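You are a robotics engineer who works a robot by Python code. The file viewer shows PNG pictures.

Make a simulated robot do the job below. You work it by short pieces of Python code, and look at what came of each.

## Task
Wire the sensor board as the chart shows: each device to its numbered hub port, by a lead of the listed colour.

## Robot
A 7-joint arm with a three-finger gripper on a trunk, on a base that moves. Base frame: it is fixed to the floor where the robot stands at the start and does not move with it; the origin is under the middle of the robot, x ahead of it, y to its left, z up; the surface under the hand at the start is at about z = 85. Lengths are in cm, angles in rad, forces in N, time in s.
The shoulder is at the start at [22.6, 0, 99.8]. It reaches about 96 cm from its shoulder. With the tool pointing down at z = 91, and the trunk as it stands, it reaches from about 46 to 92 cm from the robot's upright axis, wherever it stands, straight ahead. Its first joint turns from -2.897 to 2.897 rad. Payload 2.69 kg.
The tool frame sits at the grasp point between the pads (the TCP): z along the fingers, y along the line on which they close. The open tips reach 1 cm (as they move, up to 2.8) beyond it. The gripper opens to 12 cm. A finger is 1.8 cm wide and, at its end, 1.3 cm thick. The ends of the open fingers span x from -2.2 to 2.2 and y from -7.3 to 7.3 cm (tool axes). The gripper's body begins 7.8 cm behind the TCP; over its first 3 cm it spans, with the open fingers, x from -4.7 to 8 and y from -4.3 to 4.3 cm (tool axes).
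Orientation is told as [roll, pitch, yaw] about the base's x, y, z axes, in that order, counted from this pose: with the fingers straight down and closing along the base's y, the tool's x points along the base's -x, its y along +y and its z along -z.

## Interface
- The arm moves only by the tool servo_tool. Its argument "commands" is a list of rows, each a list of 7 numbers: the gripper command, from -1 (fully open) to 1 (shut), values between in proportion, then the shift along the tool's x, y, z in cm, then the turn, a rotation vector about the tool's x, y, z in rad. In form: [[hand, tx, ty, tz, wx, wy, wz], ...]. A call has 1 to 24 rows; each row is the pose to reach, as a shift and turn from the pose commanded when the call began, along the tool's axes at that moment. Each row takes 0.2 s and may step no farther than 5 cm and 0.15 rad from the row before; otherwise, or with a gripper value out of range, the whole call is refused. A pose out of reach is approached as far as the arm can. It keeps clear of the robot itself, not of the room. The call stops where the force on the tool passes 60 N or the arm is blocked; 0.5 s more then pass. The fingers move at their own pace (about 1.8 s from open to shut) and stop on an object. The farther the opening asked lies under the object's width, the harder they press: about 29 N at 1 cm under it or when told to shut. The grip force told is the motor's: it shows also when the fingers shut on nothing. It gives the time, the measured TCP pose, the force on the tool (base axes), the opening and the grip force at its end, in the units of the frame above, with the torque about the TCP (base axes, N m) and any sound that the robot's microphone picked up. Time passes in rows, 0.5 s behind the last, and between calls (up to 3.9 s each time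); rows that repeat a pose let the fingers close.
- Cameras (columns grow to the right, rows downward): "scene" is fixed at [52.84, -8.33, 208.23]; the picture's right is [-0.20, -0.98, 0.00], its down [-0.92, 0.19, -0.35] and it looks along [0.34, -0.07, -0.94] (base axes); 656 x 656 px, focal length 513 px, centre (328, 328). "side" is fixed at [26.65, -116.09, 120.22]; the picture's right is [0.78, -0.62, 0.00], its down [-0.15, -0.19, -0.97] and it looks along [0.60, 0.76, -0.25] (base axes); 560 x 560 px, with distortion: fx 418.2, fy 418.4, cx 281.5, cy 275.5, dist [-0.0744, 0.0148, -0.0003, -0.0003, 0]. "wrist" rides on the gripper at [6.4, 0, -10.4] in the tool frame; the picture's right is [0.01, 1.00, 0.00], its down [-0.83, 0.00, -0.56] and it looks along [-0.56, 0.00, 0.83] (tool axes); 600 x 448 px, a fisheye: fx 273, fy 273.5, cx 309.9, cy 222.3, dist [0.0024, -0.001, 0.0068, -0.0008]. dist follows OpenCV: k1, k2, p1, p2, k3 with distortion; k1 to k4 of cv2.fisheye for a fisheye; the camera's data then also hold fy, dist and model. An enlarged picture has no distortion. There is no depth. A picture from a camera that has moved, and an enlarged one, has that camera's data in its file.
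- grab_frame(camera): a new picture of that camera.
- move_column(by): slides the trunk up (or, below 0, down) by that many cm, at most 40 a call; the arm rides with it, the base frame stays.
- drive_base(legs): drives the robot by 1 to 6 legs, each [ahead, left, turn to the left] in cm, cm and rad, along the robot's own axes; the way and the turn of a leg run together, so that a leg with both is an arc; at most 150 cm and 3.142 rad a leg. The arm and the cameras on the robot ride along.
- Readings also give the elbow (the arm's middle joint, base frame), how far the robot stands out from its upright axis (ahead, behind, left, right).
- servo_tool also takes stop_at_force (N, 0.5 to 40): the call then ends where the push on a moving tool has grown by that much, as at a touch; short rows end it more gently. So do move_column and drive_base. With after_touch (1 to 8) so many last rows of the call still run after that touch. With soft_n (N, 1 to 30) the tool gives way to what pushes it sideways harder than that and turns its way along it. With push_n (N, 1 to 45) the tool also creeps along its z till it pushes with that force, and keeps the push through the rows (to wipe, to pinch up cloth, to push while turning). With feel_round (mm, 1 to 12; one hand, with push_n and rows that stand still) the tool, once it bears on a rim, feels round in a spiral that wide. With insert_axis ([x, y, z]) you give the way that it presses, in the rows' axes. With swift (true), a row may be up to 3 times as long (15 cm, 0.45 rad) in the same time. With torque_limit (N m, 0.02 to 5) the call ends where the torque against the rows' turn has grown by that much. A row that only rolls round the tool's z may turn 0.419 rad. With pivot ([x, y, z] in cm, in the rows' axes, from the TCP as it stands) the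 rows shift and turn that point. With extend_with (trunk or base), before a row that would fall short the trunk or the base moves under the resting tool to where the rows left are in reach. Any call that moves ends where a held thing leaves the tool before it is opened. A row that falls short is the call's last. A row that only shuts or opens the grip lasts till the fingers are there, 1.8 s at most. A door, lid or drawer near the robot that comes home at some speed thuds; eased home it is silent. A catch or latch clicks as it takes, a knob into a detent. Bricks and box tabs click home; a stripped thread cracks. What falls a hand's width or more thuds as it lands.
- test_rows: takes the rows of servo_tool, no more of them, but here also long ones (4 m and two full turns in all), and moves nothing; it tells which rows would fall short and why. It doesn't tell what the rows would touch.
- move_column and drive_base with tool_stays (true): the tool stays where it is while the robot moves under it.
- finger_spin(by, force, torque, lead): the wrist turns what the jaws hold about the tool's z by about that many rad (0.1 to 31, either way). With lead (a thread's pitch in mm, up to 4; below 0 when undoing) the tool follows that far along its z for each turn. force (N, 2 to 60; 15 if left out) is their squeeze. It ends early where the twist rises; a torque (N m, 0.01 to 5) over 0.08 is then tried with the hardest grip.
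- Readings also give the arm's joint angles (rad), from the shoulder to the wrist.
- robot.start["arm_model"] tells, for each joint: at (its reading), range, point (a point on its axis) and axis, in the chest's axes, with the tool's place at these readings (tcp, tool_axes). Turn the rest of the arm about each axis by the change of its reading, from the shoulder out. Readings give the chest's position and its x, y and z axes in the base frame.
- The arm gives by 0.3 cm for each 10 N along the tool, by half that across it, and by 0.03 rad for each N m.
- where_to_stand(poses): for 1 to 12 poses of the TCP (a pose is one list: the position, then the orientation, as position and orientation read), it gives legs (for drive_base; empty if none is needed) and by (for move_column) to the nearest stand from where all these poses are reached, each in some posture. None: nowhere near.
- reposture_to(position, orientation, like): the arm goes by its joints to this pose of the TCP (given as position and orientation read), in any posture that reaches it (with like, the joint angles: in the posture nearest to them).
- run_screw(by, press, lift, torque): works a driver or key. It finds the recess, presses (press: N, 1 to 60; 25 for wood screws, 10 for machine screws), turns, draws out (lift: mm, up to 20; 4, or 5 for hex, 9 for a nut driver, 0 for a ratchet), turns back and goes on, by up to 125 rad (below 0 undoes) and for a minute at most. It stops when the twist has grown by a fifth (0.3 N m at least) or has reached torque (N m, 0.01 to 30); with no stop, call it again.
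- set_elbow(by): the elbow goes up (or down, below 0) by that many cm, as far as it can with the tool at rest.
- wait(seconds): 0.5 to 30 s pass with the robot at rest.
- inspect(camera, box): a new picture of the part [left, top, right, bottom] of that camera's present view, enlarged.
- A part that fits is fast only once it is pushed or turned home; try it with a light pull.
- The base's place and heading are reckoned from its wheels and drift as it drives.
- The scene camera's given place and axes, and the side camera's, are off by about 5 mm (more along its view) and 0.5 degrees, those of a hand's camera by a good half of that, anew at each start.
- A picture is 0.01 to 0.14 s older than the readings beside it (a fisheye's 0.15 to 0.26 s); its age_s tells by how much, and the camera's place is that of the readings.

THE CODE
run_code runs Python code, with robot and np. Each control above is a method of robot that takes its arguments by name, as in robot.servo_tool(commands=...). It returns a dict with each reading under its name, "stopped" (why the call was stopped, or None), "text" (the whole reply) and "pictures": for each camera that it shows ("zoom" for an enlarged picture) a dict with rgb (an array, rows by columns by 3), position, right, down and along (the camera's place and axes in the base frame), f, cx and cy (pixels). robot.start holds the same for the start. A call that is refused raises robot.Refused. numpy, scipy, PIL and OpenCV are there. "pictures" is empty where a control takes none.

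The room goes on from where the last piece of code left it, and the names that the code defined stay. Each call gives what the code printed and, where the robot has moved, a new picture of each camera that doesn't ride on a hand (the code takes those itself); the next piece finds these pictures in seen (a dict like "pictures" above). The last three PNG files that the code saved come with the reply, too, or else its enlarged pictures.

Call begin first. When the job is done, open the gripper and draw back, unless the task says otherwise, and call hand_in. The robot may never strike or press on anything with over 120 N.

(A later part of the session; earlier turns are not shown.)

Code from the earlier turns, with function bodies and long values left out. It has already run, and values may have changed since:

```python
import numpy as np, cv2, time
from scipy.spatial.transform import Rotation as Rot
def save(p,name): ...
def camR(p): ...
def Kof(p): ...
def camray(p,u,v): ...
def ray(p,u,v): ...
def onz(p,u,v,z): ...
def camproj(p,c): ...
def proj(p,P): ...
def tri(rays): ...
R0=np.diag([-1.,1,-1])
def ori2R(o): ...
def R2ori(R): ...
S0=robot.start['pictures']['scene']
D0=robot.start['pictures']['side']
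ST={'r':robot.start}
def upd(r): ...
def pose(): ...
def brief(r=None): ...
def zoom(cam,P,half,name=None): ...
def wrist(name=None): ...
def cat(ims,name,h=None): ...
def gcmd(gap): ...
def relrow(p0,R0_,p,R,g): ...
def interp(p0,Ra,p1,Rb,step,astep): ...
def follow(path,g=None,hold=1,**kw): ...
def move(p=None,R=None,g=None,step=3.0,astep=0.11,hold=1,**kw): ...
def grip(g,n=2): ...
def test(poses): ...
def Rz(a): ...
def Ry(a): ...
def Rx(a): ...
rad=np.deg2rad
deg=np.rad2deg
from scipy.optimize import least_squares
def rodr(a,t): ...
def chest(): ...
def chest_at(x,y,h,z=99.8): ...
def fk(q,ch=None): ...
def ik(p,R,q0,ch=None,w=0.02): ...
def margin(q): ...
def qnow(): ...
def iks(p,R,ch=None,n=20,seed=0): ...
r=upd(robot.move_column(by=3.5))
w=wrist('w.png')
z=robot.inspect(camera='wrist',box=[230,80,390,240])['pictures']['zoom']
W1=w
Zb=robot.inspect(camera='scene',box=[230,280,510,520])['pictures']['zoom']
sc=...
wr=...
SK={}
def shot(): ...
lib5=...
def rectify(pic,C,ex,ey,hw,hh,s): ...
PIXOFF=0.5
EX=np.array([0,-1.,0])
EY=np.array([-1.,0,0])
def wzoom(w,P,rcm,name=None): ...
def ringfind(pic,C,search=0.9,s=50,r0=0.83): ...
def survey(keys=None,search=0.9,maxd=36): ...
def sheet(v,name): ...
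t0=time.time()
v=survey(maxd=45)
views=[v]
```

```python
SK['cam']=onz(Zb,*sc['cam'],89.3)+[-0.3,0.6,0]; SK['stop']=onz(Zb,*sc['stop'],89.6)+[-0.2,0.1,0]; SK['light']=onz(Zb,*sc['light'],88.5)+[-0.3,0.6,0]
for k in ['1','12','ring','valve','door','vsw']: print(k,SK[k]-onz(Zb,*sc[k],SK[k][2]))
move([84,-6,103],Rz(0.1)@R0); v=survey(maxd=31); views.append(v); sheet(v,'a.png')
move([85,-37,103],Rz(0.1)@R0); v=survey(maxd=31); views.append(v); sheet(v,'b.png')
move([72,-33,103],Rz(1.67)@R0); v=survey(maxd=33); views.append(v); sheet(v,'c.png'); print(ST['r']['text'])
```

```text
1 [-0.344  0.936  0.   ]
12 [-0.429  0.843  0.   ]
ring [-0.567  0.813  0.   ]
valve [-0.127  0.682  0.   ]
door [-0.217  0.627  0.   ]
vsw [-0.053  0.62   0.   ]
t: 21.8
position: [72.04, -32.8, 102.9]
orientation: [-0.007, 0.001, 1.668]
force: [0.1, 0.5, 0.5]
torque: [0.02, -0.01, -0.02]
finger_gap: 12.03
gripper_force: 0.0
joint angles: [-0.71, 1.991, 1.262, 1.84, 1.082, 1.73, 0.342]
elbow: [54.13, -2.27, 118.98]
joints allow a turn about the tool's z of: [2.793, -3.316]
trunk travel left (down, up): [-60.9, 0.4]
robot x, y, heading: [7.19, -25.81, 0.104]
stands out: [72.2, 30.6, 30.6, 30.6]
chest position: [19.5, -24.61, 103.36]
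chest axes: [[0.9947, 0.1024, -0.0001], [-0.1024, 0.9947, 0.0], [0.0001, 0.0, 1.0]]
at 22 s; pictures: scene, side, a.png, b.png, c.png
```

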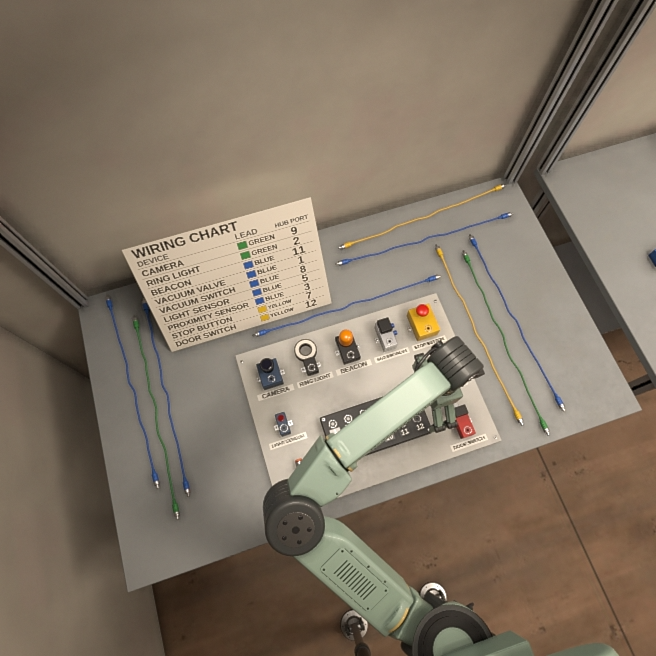

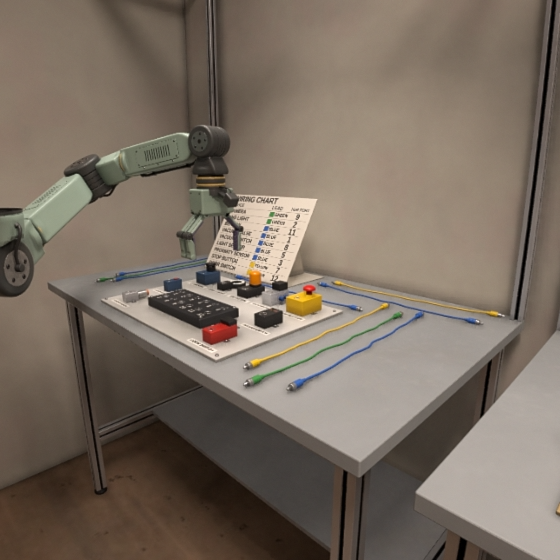

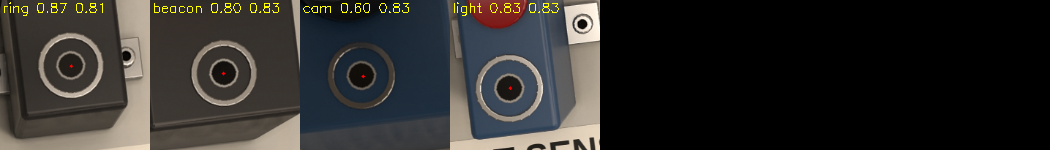

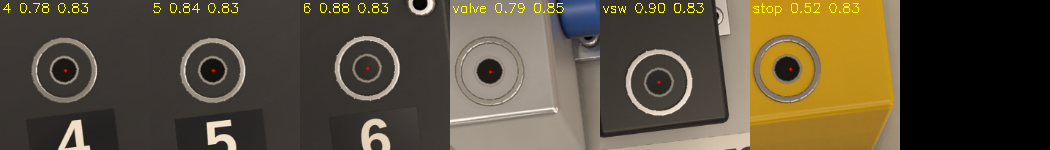

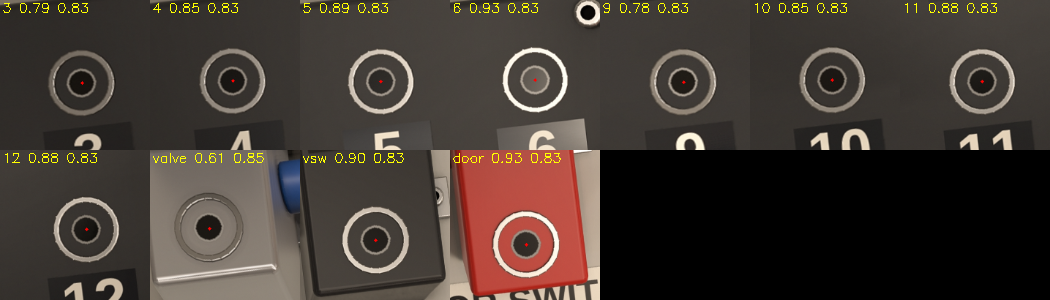

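```python
for P,y in [([88,-36,104],1.67),([84,-12,104],1.67),([66,-10,101],1.67),([70,-8,103],3.24),([76,-22,104],3.24),([82,-40,103],3.24)]:
    move(P,Rz(y)@R0); v=survey(maxd=30); views.append(v); print(P,y,{k:round(o['score'],2) for k,o in v['obs'].items()})
move([76,-22,104],Rz(1.67)@R0)
for P,y in [([66,-8,101],-0.6),([86,-22,103],-0.5)]:
    move(P,Rz(y)@R0); v=survey(maxd=30); views.append(v); print(P,y,{k:round(o['score'],2) for k,o in v['obs'].items()})
sheet(v,'a.png')
```

```text
[88, -36, 104] 1.67 {'valve': 0.92, 'vsw': 0.88, 'stop': 0.79}
[84, -12, 104] 1.67 {'1': 0.79, '2': 0.85, '3': 0.89, '4': 0.89, 'ring': 0.78, 'beacon': 0.93}
[66, -10, 101] 1.67 {'1': 0.91, '2': 0.92, '7': 0.93, '8': 0.94, 'light': 0.65, 'prox': 0.29}
[70, -8, 103] 3.24 {'1': 0.94, '2': 0.93, '3': 0.66, '7': 0.88, '8': 0.93, '9': 0.41, 'light': 0.88, 'prox': 0.17}
[76, -22, 104] 3.24 {'1': 0.78, '2': 0.72, '3': 0.67, '4': 0.71, '5': 0.92, '6': 0.95, '8': 0.7, '9': 0.74, '10': 0.86, '11': 0.91}
[82, -40, 103] 3.24 {'6': 0.75, 'valve': 0.94, 'vsw': 0.9, 'stop': 0.93}
[66, -8, 101] -0.6 {'1': 0.86, '2': 0.82, '7': 0.91, '8': 0.87, '9': 0.86, 'light': 0.79, 'prox': 0.44}
[86, -22, 103] -0.5 {'4': 0.92, '5': 0.92, '6': 0.94, '11': 0.92, 'ring': 0.82, 'beacon': 0.77, 'valve': 0.63}
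at 46 s; pictures: scene, side, a.png
```

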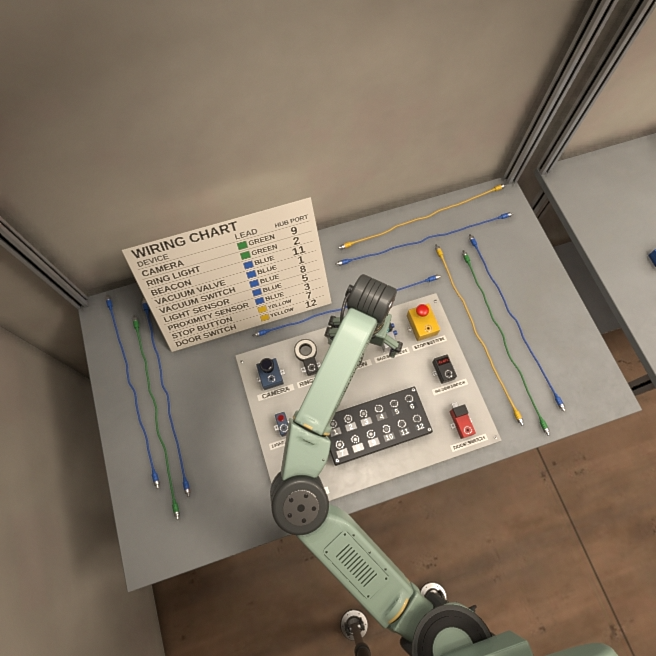

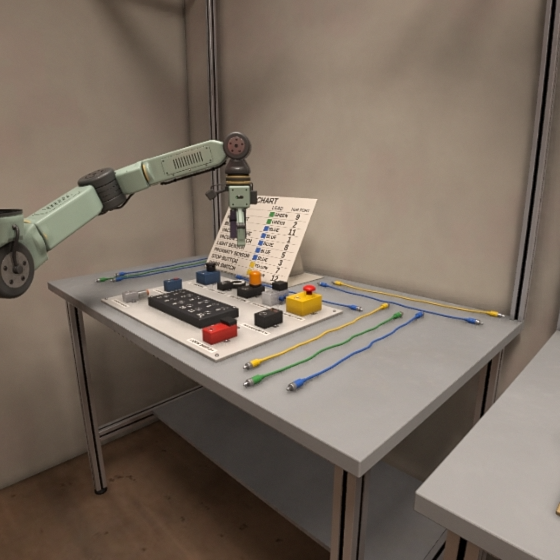

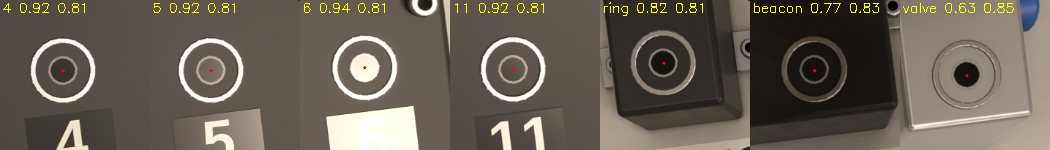

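```python
keys=list(SK)
obs=[(i,k,o['dc']) for i,v in enumerate(views) for k,o in v['obs'].items() if o['score']>0.5]
def res(x,ret=False):
    dt=x[:3]; dR=Rot.from_rotvec(x[3:6]).as_matrix(); P=x[6:6+3*len(keys)].reshape(-1,3); e=x[6+3*len(keys):].reshape(-1,6)
    out=[]
    for i,k,dc in obs:
        w=views[i]['w']; Rc=camR(w); o=w['position']+Rc@dt+e[i,:3]; d=Rot.from_rotvec(e[i,3:]).apply(Rc@dR@dc)
        q=P[keys.index(k)]-o; out.append(q-d*(q@d))
    out=np.array(out)
    if ret: return out
    return np.r_[out.ravel()/0.015,e[:,:3].ravel()/0.04,e[:,3:].ravel()/0.0015,dt/0.4,x[3:6]/0.008]
x0=np.r_[np.zeros(6),np.array([SK[k] for k in keys]).ravel(),np.zeros(6*len(views))]
s=least_squares(res,x0,loss='soft_l1'); x=s.x
print('dt',x[:3],'dr',deg(x[3:6]))
C=np.linalg.inv(s.jac.T@s.jac); print('sd',np.sqrt(np.diag(C))[:9])
P=x[6:6+3*len(keys)].reshape(-1,3); rr=np.linalg.norm(res(x,True),axis=1)
for k,pp in zip(keys,P): print(k,pp,[round(float(r_),2) for (i,kk,_),r_ in zip(obs,rr) if kk==k])
print(x[6+3*len(keys):].reshape(-1,6)*[1,1,1,1000,1000,1000])
for v in views[:4]: print(v['R'].T@(v['w']['position']-v['p']), (v['R'].T@camR(v['w'])).ravel())
```

```text
dt [-0.188  0.102  0.074] dr [ 0.079 -0.09  -0.347]
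sd [0.041 0.231 0.343 0.002 0.002 0.002 0.033 0.036 0.413]
1 [ 72.644 -12.866  88.429] [0.0, 0.01, 0.0, 0.01, 0.0, 0.01]
2 [ 73.118 -16.645  88.438] [0.0, 0.0, 0.0, 0.02, 0.01, 0.01]
3 [ 73.587 -20.426  88.456] [0.01, 0.01, 0.01, 0.02, 0.01]
4 [ 74.063 -24.201  88.457] [0.0, 0.01, 0.0, 0.02, 0.02, 0.01]
5 [ 74.54  -27.973  88.463] [0.01, 0.0, 0.0, 0.0, 0.0]
6 [ 75.017 -31.749  88.46 ] [0.01, 0.01, 0.0, 0.01, 0.01, 0.01]
7 [ 67.668 -13.501  88.442] [0.01, 0.01, 0.01, 0.01]
8 [ 68.149 -17.279  88.43 ] [0.01, 0.01, 0.02, 0.01, 0.0]
9 [ 68.625 -21.052  88.434] [0.0, 0.0, 0.0, 0.0]
10 [ 69.098 -24.826  88.443] [0.0, 0.0, 0.0]
11 [ 69.572 -28.601  88.448] [0.01, 0.0, 0.01, 0.0]
12 [ 70.043 -32.383  88.462] [0.0, 0.0]
ring [ 86.961 -10.567  88.311] [0.0, 0.01, 0.02, 0.01]
beacon [ 88.218 -20.491  88.489] [0.01, 0.01, 0.01, 0.0]
valve [ 89.494 -30.434  89.466] [0.0, 0.01, 0.01, 0.01, 0.01, 0.0]
vsw [ 78.866 -42.381  89.073] [0.01, 0.01, 0.01, 0.01, 0.01]
door [ 65.133 -43.078  88.89 ] [0.0, 0.0]
cam [85.791 -0.596 89.477] [0.0]
stop [ 90.726 -40.414  90.174] [0.03, 0.0, 0.04]
light [73.726 -1.634 89.259] [0.01, 0.01, 0.04, 0.01]
prox [60.629 -4.183 88.431] [0.0]
[[  0.007   0.051  -0.08    0.992   0.461  -0.463]
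 [ -0.035   0.039   0.002   1.184   1.467   0.434]
 [ -0.009  -0.008   0.019  -0.057   0.398   0.723]
 [  0.057   0.009   0.003   0.318  -4.151   2.364]
 [ -0.001   0.029  -0.024   0.536   0.064  -0.702]
 [  0.178  -1.033   0.115  -1.166  -2.67    1.261]
 [  0.013  -0.017  -0.004  -0.462  -0.45    1.05 ]
 [ -0.11   -0.37   -0.096  -3.169   1.328 -51.366]
 [  0.022   0.019   0.043  -0.032  -0.24   -0.242]
 [ -0.091  -0.009  -0.001   0.231   2.464  -0.784]
 [ -0.057   0.093   0.026   1.353   0.818   0.336]
 [  0.056  -0.064  -0.013  -1.568  -1.678  -1.041]]
[  6.434  -0.211 -10.447] [ 0.007 -0.831 -0.557  1.     0.006  0.004 -0.    -0.557  0.831]
[  6.392  -0.196 -10.451] [ 0.006 -0.832 -0.555  1.     0.004  0.005 -0.001 -0.555  0.832]
[  6.428  -0.013 -10.302] [ 0.004 -0.831 -0.557  1.     0.004  0.001  0.002 -0.557  0.831]
[  6.533   0.111 -10.375] [ 0.003 -0.831 -0.556  1.     0.002  0.004 -0.002 -0.556  0.831]
at 46 s; pictures: none, as the robot has not moved
```

```python
def res(x,ret=False):
    dt=x[:3]; dR=Rot.from_rotvec(x[3:6]).as_matrix(); P=x[6:6+3*len(keys)].reshape(-1,3); e=x[6+3*len(keys):].reshape(-1,6)
    out=[]
    for i,k,dc in obs:
        w=views[i]['w']; Rc=camR(w); o=w['position']+Rc@dt+e[i,:3]; d=Rot.from_rotvec(e[i,3:]).apply(Rc@dR@dc)
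        q=P[keys.index(k)]-o; out.append(q-d*(q@d))
    out=np.array(out)
    if ret: return out
    wt=np.ones(len(views)); wt[[5,7]]=0.01
    return np.r_[out.ravel()/0.015,(e[:,:3]*wt[:,None]).ravel()/0.06,(e[:,3:]*wt[:,None]).ravel()/0.002,dt/0.3,x[3:6]/0.008,(P[:,2]-x0[6:6+3*len(keys)].reshape(-1,3)[:,2])/3]
s=least_squares(res,x,loss='linear'); x=s.x
print('dt',x[:3],'dr',deg(x[3:6]))
HE=dict(dt=x[:3].copy(),dR=Rot.from_rotvec(x[3:6]).as_matrix())
P=x[6:6+3*len(keys)].reshape(-1,3)
for k,pp in zip(keys,P): SK[k]=pp.copy(); print(k,pp)
lib6=r'''
def fixw(p):
    q=dict(p); Rc=camR(p); q['position']=np.array(p['position'])+Rc@HE['dt']; Rn=Rc@HE['dR']
    q['right'],q['down'],q['along']=Rn[:,0],Rn[:,1],Rn[:,2]; return q
FIXC={}
def fixc(p,cam):
    q=dict(p)
    if cam in FIXC:
        q['position']=FIXC[cam][0]; Rn=FIXC[cam][1]; q['right'],q['down'],q['along']=Rn[:,0],Rn[:,1],Rn[:,2]
    return q
def settle(t=0.5): return upd(robot.wait(seconds=t))
def wrist(name=None):
    w=fixw(robot.grab_frame(camera='wrist')['pictures']['wrist'])
    if name: save(w,name)
    return w
def wzoom(w,P,rcm,name=None):
    u,v=proj(w,P); d=np.linalg.norm(np.array(P)-w['position']); h=max(273*rcm/d,20)
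    if not(h*0.3<u<600-h*0.3 and h*0.3<v<448-h*0.3): return None
    box=[int(max(0,u-h)),int(max(0,v-h)),int(min(600,u+h)),int(min(448,v+h))]
    z=fixw(robot.inspect(camera='wrist',box=box)['pictures']['zoom'])
    if name: save(z,name)
    return z
def zoom(cam,P,half,name=None):
    base=fixc({'scene':S0,'side':D0}[cam],cam)
    u,v=proj(base,P); H,W=base['rgb'].shape[:2]
    u=min(max(u,half),W-half); v=min(max(v,half),H-half)
    z=fixc(robot.inspect(camera=cam,box=[int(round(u-half)),int(round(v-half)),int(round(u+half)),int(round(v+half))])['pictures']['zoom'],cam)
    if name: save(z,name)
    return z
'''
open('lib6.py','w').write(lib6); exec(lib6)
move([72,-30,103],Rz(0.1)@R0); move([62,-40,103],Rz(0.1)@R0); settle(); brief()
zs=robot.inspect(camera='side',box=[110,255,330,375])['pictures']['zoom']; save(zs,'a.png')
w=wrist('w.png')
```

```text
dt [-0.192  0.104  0.114] dr [ 0.11  -0.091 -0.402]
1 [ 72.641 -12.906  88.435]
2 [ 73.119 -16.679  88.442]
3 [ 73.585 -20.458  88.459]
4 [ 74.07  -24.228  88.46 ]
5 [ 74.548 -27.993  88.466]
6 [ 75.027 -31.765  88.465]
7 [ 67.68  -13.544  88.434]
8 [ 68.159 -17.315  88.434]
9 [ 68.636 -21.084  88.438]
10 [ 69.11  -24.853  88.448]
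11 [ 69.586 -28.623  88.453]
12 [ 70.059 -32.401  88.47 ]
ring [ 86.961 -10.592  88.283]
beacon [ 88.225 -20.517  88.461]
valve [ 89.485 -30.443  89.466]
vsw [ 78.88  -42.38   89.084]
door [ 65.16  -43.087  88.903]
cam [85.82  -0.595 89.3  ]
stop [ 90.716 -40.406  90.194]
light [73.722 -1.691 89.237]
prox [60.637 -4.155 88.3  ]
t 49.8 p [61.88, -39.94, 102.98] o [-0.005, 0.002, 0.098] F [-0.9, -0.4, -0.3] T [-0.01, -0.01, 0.01] gap 12.03 gf 0.1 stop None
at 50 s; pictures: scene, side, a.png, w.png
```

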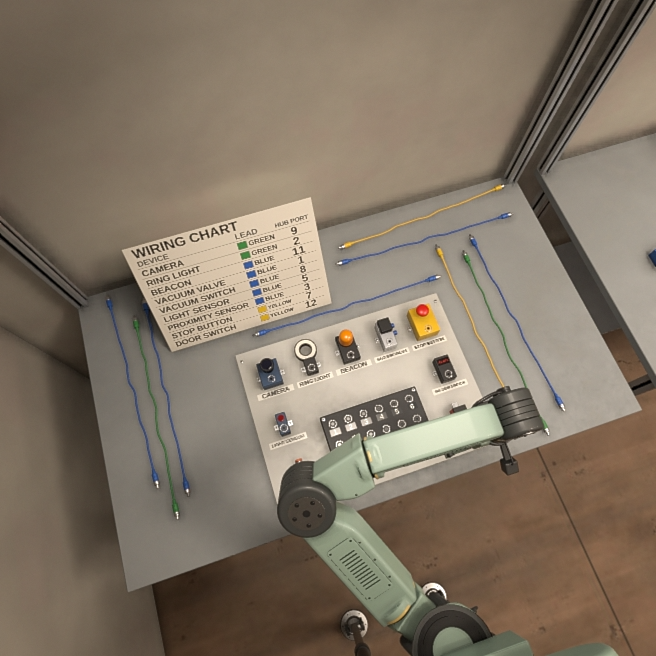

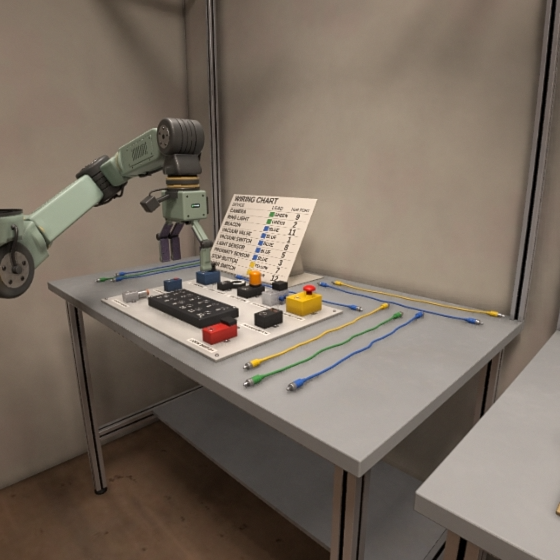

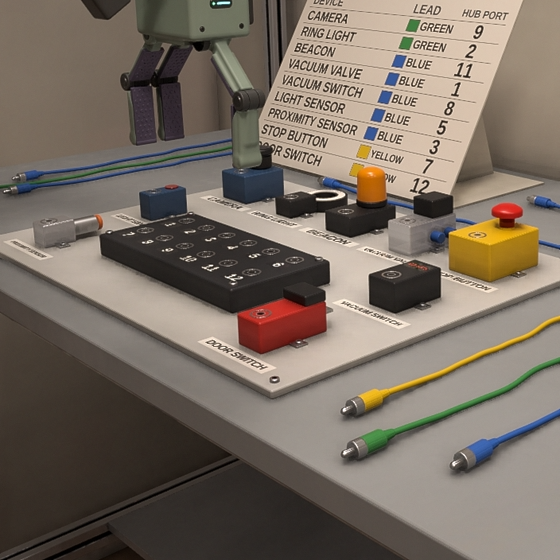

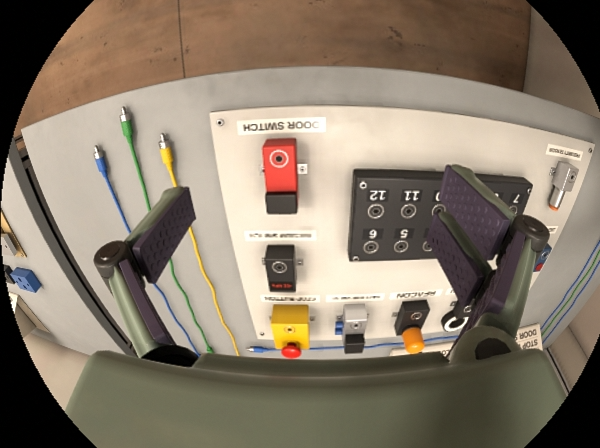

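```python
move([62,-60,98],Rz(0.126)@R0); settle(); brief()
def calfix(cam,pts,base):
    Rc=camR(base); o0=np.array(base['position'])
    def f(x):
        R=Rc@Rot.from_rotvec(x[3:]).as_matrix(); o=o0+x[:3]; out=[]
        for P,dc in pts:
            d=R@dc; q=P-o; out.append(q-d*(q@d))
        return np.r_[np.ravel(out)/0.05,x[:3]/0.7,x[3:]/0.009]
    s=least_squares(f,np.zeros(6),loss='soft_l1'); print(cam,s.x[:3],deg(s.x[3:]),np.linalg.norm(s.fun[:-6].reshape(-1,3),axis=1)*0.05)
    FIXC[cam]=(o0+s.x[:3],Rc@Rot.from_rotvec(s.x[3:]).as_matrix())
good=[k for k in sc if k!='cam']
calfix('scene',[(SK[k],camray(Zb,sc[k][0]+.5,sc[k][1]+.5)) for k in good],S0)
sd={'door':(261,313.5),'vsw':(393.5,274.5),'stop':(478,236.5),'valve':(407,221),'12':(232.5,278),'6':(291,260),'7':(138,230),'1':(187,218.5),'light':(157.5,193)}
for k in sd: print(k,proj(zs,SK[k]),sd[k])
calfix('side',[(SK[k],camray(zs,sd[k][0]+.5,sd[k][1]+.5)) for k in sd],D0)
w=wrist('w.png'); G=np.array([62.2,-62.4,85.75]); z=wzoom(w,G,5); 
im=rectify(z,G,EX,EY,5,4.5,80); save(im,'a.png')
```

```text
t 52.3 p [62.08, -60.01, 98.07] o [-0.001, -0.004, 0.127] F [-0.1, 0.4, -0.1] T [0.01, 0.0, -0.01] gap 12.03 gf 0.1 stop None
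scene [-0.207  0.811 -0.19 ] [ 0.036 -0.02  -0.449] [0.075 0.059 0.043 0.052 0.023 0.103 0.024 0.054 0.05  0.066 0.028 0.053 0.034 0.026 0.041 0.06  0.049 0.022 0.065]
door [251.545 305.68 ] (261, 313.5)
vsw [382.354 267.391] (393.5, 274.5)
stop [468.329 227.105] (478, 236.5)
valve [398.301 214.338] (407, 221)
12 [242.523 265.481] (232.5, 278)
6 [285.551 253.374] (291, 260)
7 [135.967 224.68 ] (138, 230)
1 [177.311 215.146] (187, 218.5)
light [143.885 186.018] (157.5, 193)
side [0.31  0.593 0.274] [ 0.196 -0.492 -0.441] [0.119 0.22  0.134 0.07  1.737 0.29  0.647 0.23  0.612]
at 52 s; pictures: scene, side, w.png, a.png
```

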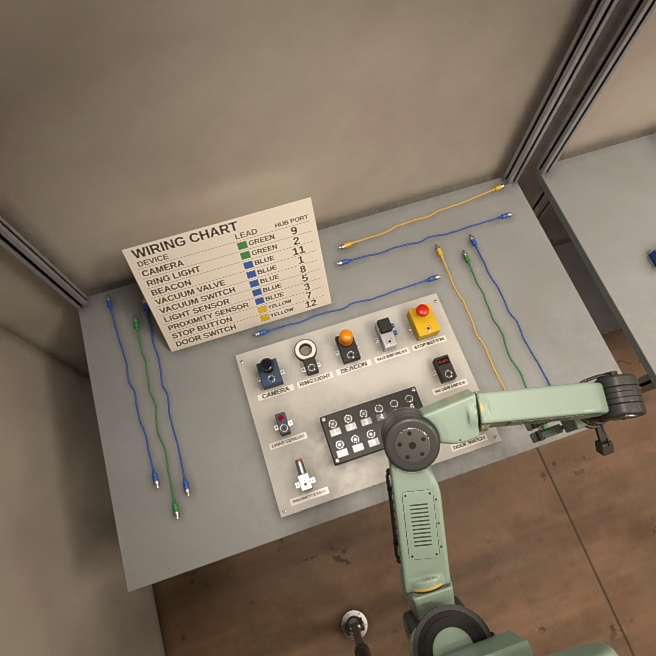

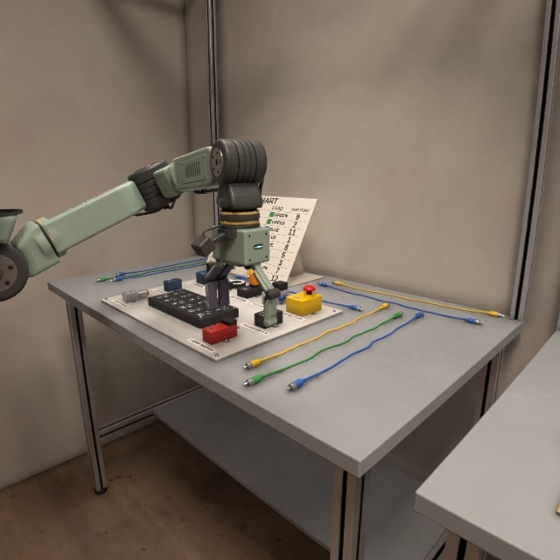

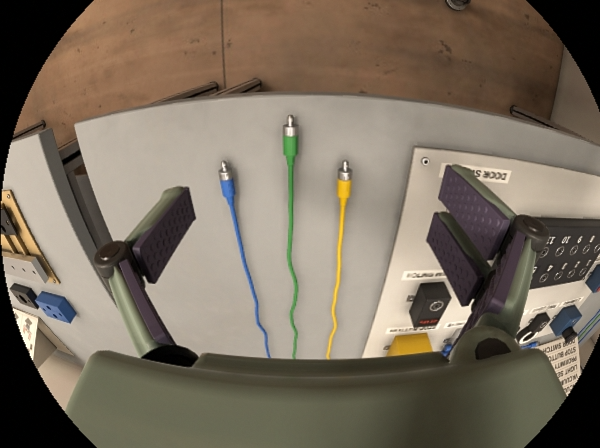

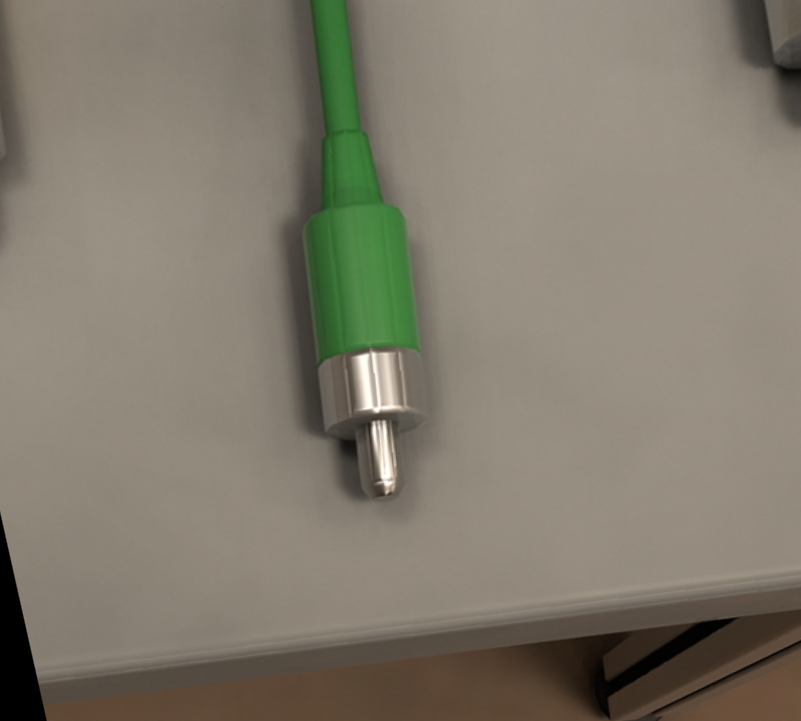

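```python
sd2={k:sd[k] for k in ['door','vsw','stop','valve','1']}
calfix('side',[(SK[k],camray(zs,sd2[k][0]+.5,sd2[k][1]+.5)) for k in sd2],D0)
wG=w; zG=z
def rp(C,im,s,u,v): return np.array(C)+EX*(u-(im.shape[1]-1)/2)/s+EY*(v-(im.shape[0]-1)/2)/s
tipG=rp(G,im,80,381,499); tailG=rp(G,im,80,345,133); print(tipG,tailG)
move([66,-74,92],Rz(0.126)@R0,g=gcmd(1.4)); 
move([66,-74,89],Rz(0.126)@R0,hold=3); brief()
r=upd(robot.servo_tool(commands=[[ST['g'],0,0,0.1*i,0,0,0] for i in range(1,21)],stop_at_force=3)); print(r['text'])
settle(); print(ST['r']['text'])
z=zoom('side',pose()[0],30,'a.png')
```

```text
side [-0.309  0.601  0.96 ] [-0.092 -0.256 -0.802] [0.047 0.169 0.086 0.08  0.024]
[ 60.463 -62.163  85.75 ] [ 65.038 -61.712  85.75 ]
t 55.1 p [66.15, -74.15, 89.08] o [0.002, -0.004, 0.125] F [-0.6, 0.1, -0.2] T [-0.01, -0.01, 0.03] gap 1.4 gf 0.0 stop None
t: 58.7
position: [66.07, -74.11, 87.8]
orientation: [0.002, -0.003, 0.125]
force: [0.9, 0.1, 1.8]
torque: [-0.01, 0.0, -0.02]
finger_gap: 1.4
gripper_force: 0.1
joint angles: [0.435, 1.785, 1.649, 1.223, 1.347, 1.571, 1.47]
elbow: [61.46, -38.54, 110.26]
joints allow a turn about the tool's z of: [1.396, -4.538]
trunk travel left (down, up): [-60.9, 0.5]
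robot x, y, heading: [7.18, -25.81, 0.104]
stands out: [61.1, 30.6, 30.6, 58.4]
chest position: [19.52, -24.53, 103.19]
chest axes: [[0.9947, 0.1025, 0.0], [-0.1025, 0.9947, 0.0], [0.0, 0.0, 1.0]]
stopped in row 15: the force on the tool changed by as much as was asked; the commanded pose now lies on the row's line, as far along as the tool got
t: 59.2
position: [66.07, -74.11, 87.81]
orientation: [0.002, -0.003, 0.125]
force: [0.1, 0.0, 1.1]
mean force: [-0.19, 0.06, 0.47]
torque: [-0.03, 0.02, 0.03]
finger_gap: 1.4
gripper_force: 0.0
joint angles: [0.435, 1.785, 1.649, 1.223, 1.347, 1.571, 1.468]
elbow: [61.46, -38.54, 110.26]
trunk travel left (down, up): [-60.9, 0.5]
robot x, y, heading: [7.18, -25.81, 0.104]
stands out: [61.1, 30.6, 30.6, 58.4]
chest position: [19.53, -24.53, 103.2]
chest axes: [[0.9947, 0.1025, 0.0], [-0.1025, 0.9947, 0.0], [0.0, 0.0, 1.0]]
at 59 s; pictures: scene, side, a.png
```

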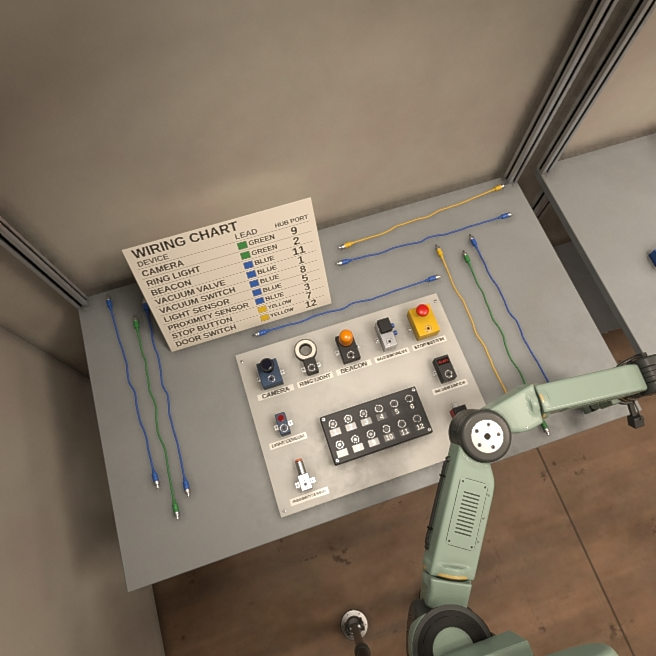

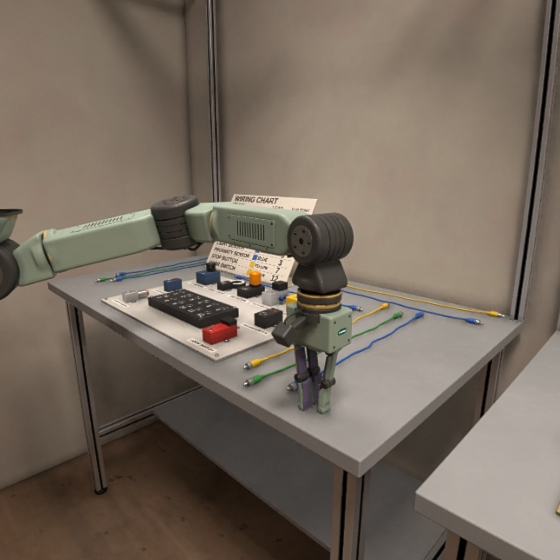

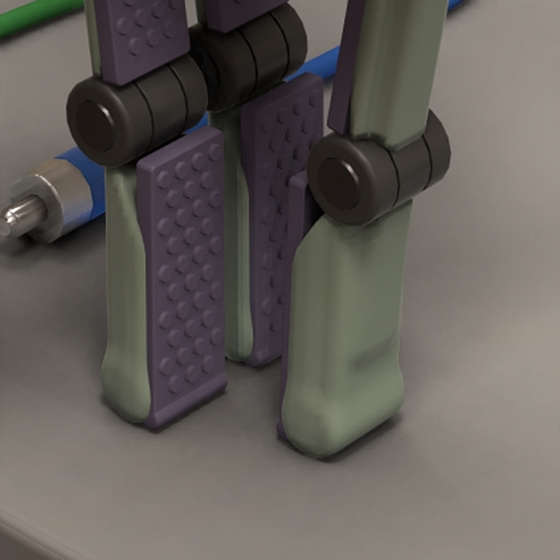

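```python
TH=0.126; U=np.array([np.cos(TH),np.sin(TH),0]); V=np.array([-np.sin(TH),np.cos(TH),0]); Z=np.array([0,0,1.])
def T(u,v,z): return U*u+V*v+Z*z
def uvz(P): return np.array([P@U,P@V,P[2]])
for k in SK: print(k,uvz(SK[k]))
move([66,-74,93],Rz(0.126)@R0,g=gcmd(2.8))
c=np.array([62.75,-61.94,0])
move(c+[0,0,92],Rz(0.098)@R0); move(c+[0,0,87.98],Rz(0.098)@R0,step=1.0); settle(); brief()
w1=wrist()
grip(1,3); brief()
move(c+[-4,-0.5,97],Rz(0.098)@R0,step=1.5); settle(); brief()
w2=wrist(); cat([w1,w2],'w.png')
z=zoom('side',pose()[0]+[8,0,-5],80,'a.png')
```

```text
1 [ 70.444 -21.932  88.435]
2 [ 70.443 -25.736  88.442]
3 [ 70.431 -29.543  88.459]
4 [ 70.438 -33.344  88.46 ]
5 [ 70.439 -37.139  88.466]
6 [ 70.441 -40.941  88.465]
7 [ 65.442 -21.941  88.434]
8 [ 65.443 -25.744  88.434]
9 [ 65.442 -29.543  88.438]
10 [ 65.439 -33.341  88.448]
11 [ 65.438 -37.141  88.453]
12 [ 65.432 -40.948  88.47 ]
ring [ 84.941 -21.436  88.283]
beacon [ 84.947 -31.441  88.461]
valve [ 84.95  -41.447  89.466]
vsw [ 72.929 -51.956  89.084]
door [ 59.229 -50.934  88.903]
cam [ 85.065 -11.375  89.3  ]
stop [ 84.919 -51.486  90.194]
light [ 72.925 -10.942  89.237]
prox [ 59.634 -11.742  88.3  ]
t 63.6 p [62.78, -62.0, 87.94] o [0.002, 0.002, 0.096] F [0.2, 0.2, 0.9] T [0.0, 0.01, 0.0] gap 2.78 gf 0.0 stop None
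t 65.0 p [62.78, -62.01, 87.94] o [0.008, -0.001, 0.096] F [0.5, -0.4, 0.1] T [-0.03, 0.01, -0.01] gap 1.32 gf 29.2 stop None
t 67.3 p [58.84, -62.34, 97.0] o [-0.002, 0.003, 0.095] F [-0.8, -0.2, -0.2] T [0.0, 0.04, -0.05] gap 1.32 gf 29.2 stop None
at 67 s; pictures: scene, side, w.png, a.png
```

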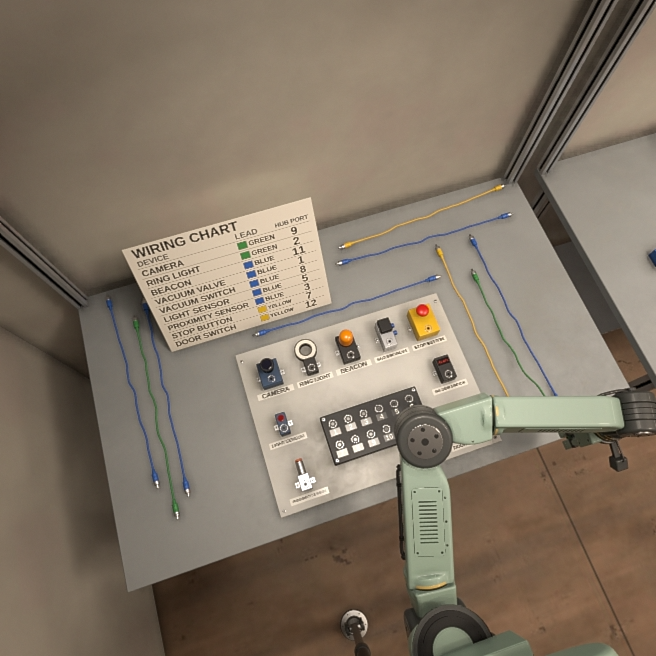

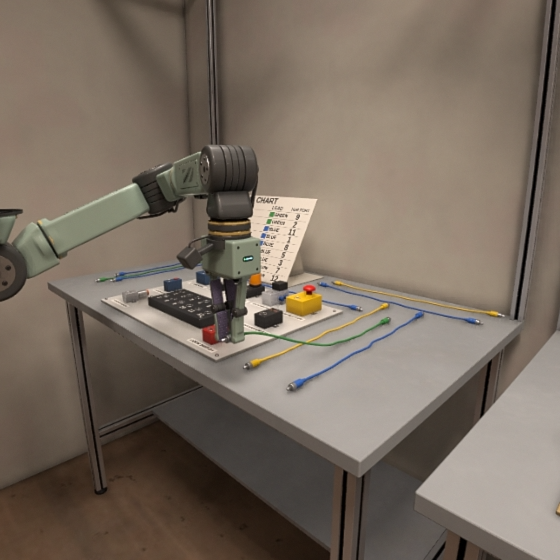

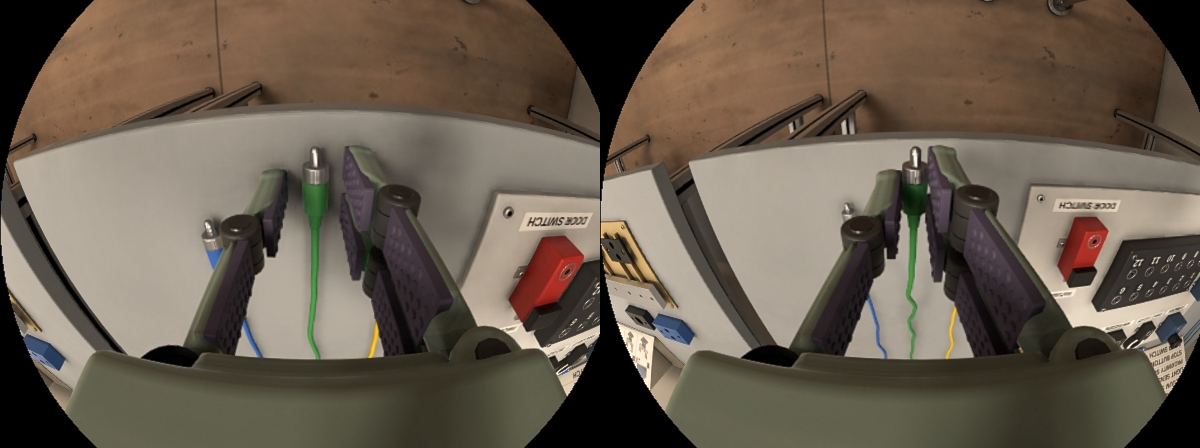

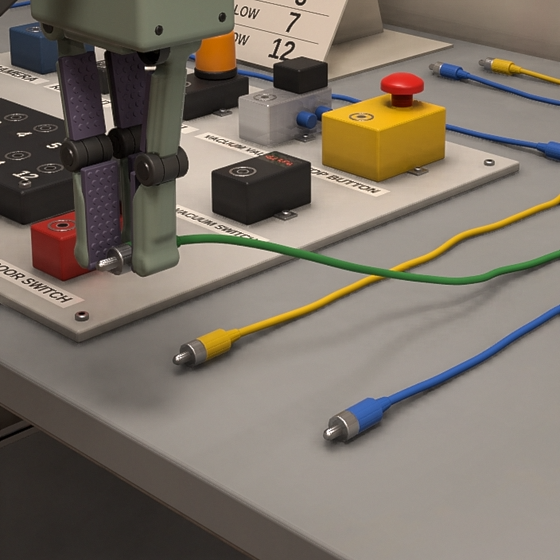

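```python
UE=50.6
def Rp(yaw,pitch): return Rz(yaw)@Ry(pitch)@R0
Rt=Rp(TH,-rad(40)); print(Rt)
off=np.array([0,0,2.29])
p,R=pose(); v0=uvz(p)[1]; print(uvz(p))
pc=T(UE-5.3,v0,83.3)
r=test([(pc-Rt@off+[0,0,6],Rt),(pc-Rt@off,Rt)]); print(r['text'])
move(pc-Rt@off+[0,0,6],Rt,step=1.5,astep=0.08); move(pc-Rt@off,Rt,step=1.0); settle(); brief()
z1=zoom('side',pc+[3,0,0],50)
grip(gcmd(2.6),4); settle(1.0); brief()
z2=zoom('side',pc+[3,0,0],50); cat([z1,z2],'a.png'); w=wrist('w.png')
```

```text
[[-0.76  -0.126  0.638]
 [-0.096  0.992  0.081]
 [-0.643  0.    -0.766]]
[ 50.539 -69.24   97.   ]
every row is in reach
t 71.9 p [52.23, -63.01, 85.05] o [0.004, -0.702, 0.123] F [-0.4, 0.1, 0.4] T [-0.01, -0.01, 0.01] gap 1.32 gf 29.0 stop None
t 74.0 p [52.23, -63.0, 85.05] o [0.004, -0.702, 0.123] F [-0.5, -0.4, 0.2] T [0.02, 0.02, -0.01] gap 2.63 gf 0.2 stop None
at 74 s; pictures: scene, side, a.png, w.png
```

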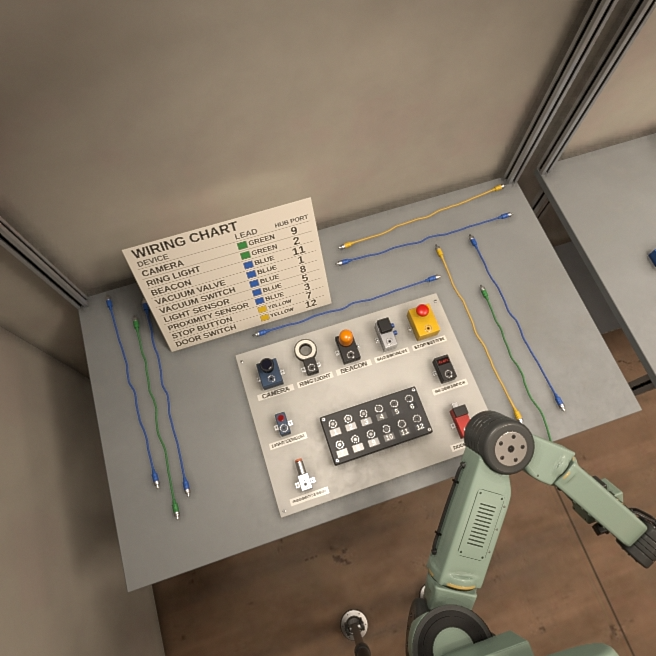

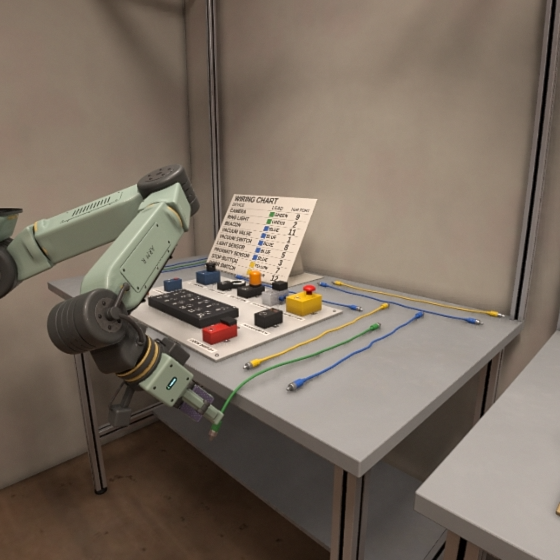

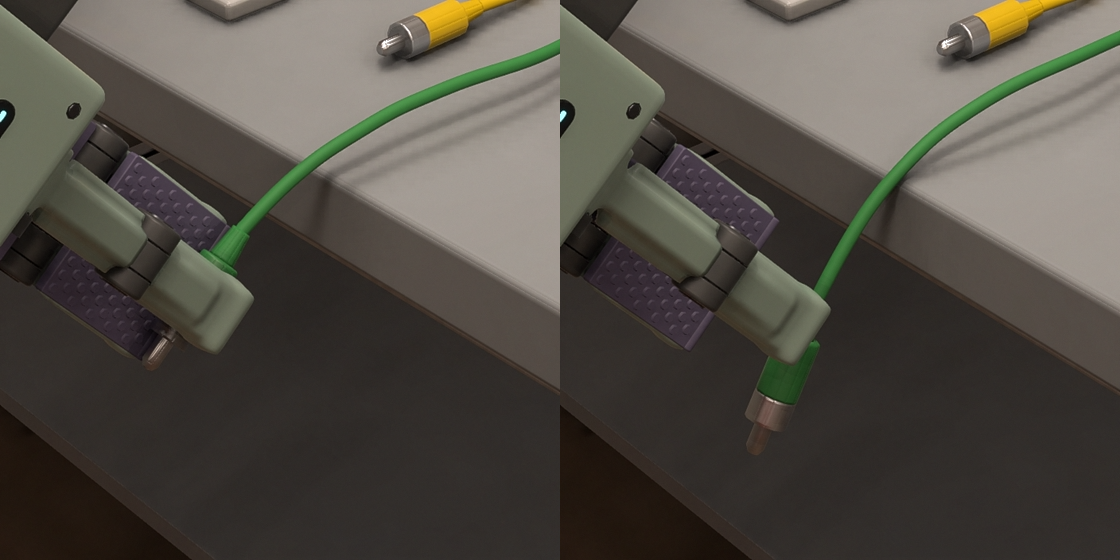

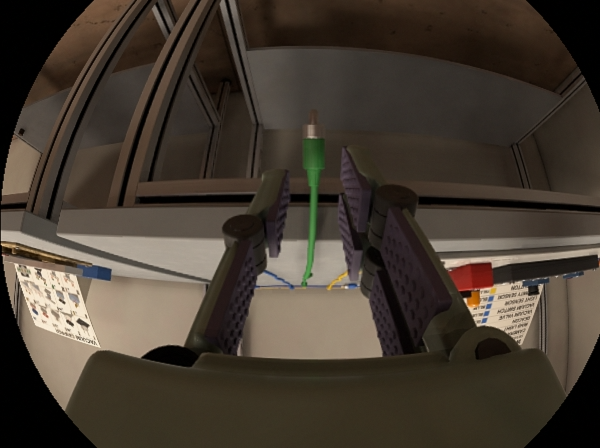

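```python
settle(2.0)
z3=zoom('side',pc+[3,0,0],50); w=wrist()
Pg=tri([ray(z2,788-560,375),ray(w,314,155)]); print(Pg, uvz(Pg[0]))
zw=wzoom(w,Pg[0],4)
zs=zoom('side',Pg[0],20)
cat([z3,zs,zw],'a.png',560)
print(np.abs(z3['rgb'].astype(int)-z2['rgb']).mean(), zw['rgb'].shape)
```

```text
(array([ 54.806, -62.706,  80.664]), [0.07866485296601454, 0.07866485296599643]) [ 46.491 -69.097  80.664]
2.777690263605442 (600, 600, 3)
at 80 s; pictures: scene, side, a.png
```

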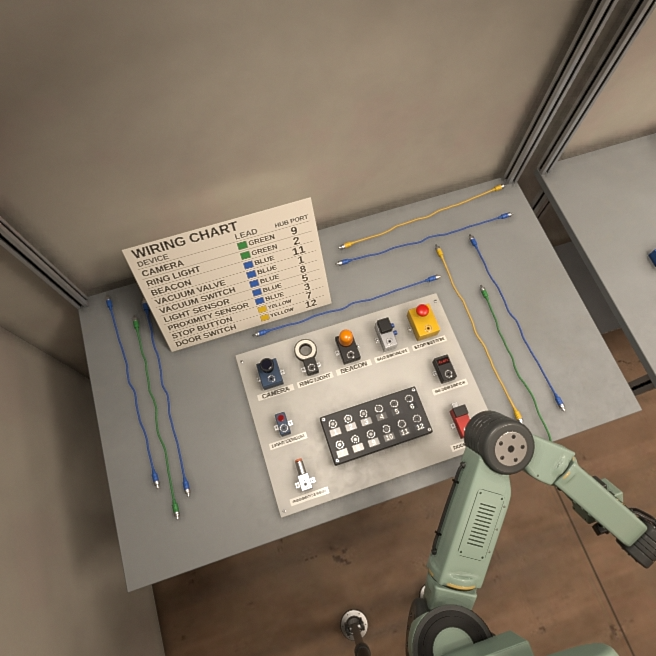

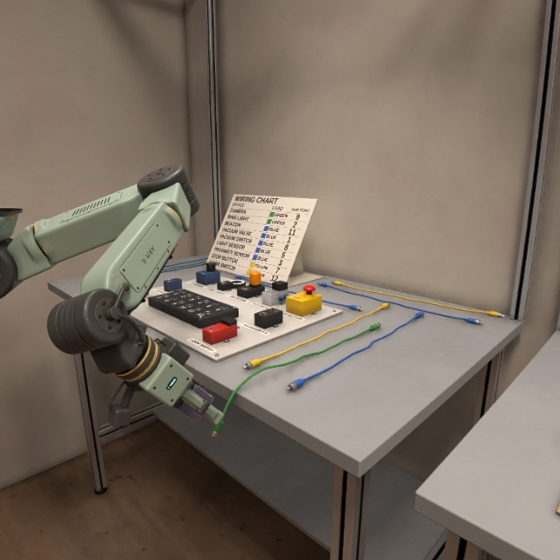

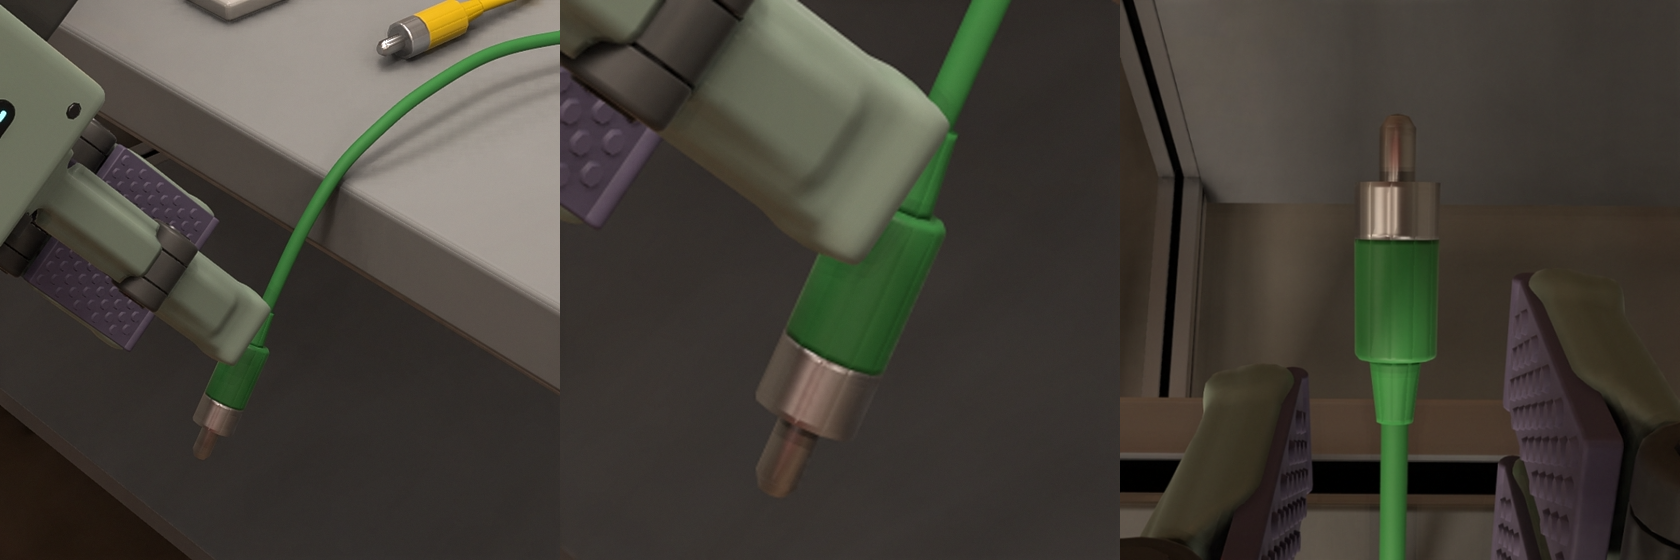

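```python
k=600/560
tip=tri([ray(zs,213,496),ray(zw,278*k,114*k)]); tail=tri([ray(zs,377,130),ray(zw,274*k,423*k)]); mid=tri([ray(zs,275,352),ray(zw,277*k,239*k)])
for q in (tip,mid,tail): print(uvz(q[0]),q[1])
a=tip[0]-tail[0]; print(np.linalg.norm(a), uvz(a/np.linalg.norm(a)), deg(np.arccos(-a[2]/np.linalg.norm(a))))
print(ST['r']['text'])
```

```text
[ 45.298 -69.148  78.237] [0.0840749505192089, 0.08407495051919564]
[ 46.277 -69.137  79.72 ] [0.07356588393795994, 0.07356588393793978]
[ 47.865 -69.16   82.064] [0.026183364500098564, 0.02618336450009105]
4.608822008485149 [-0.557  0.003 -0.83 ] 33.86071727183959
t: 79.8
position: [52.23, -63.0, 85.05]
orientation: [0.004, -0.702, 0.123]
force: [-0.1, -0.3, -0.1]
mean force: [0.01, 0.21, -0.08]
torque: [0.01, -0.02, 0.03]
finger_gap: 2.63
gripper_force: 0.0
joint angles: [0.494, 1.953, 1.813, 2.091, 1.731, 1.768, 0.586]
elbow: [59.51, -39.43, 115.99]
trunk travel left (down, up): [-60.9, 0.5]
robot x, y, heading: [7.18, -25.81, 0.104]
stands out: [58.5, 30.6, 30.6, 47.2]
chest position: [19.53, -24.58, 103.27]
chest axes: [[0.9947, 0.1025, 0.0], [-0.1025, 0.9947, 0.0], [0.0, 0.0, 1.0]]
at 80 s; pictures: none, as the robot has not moved
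```

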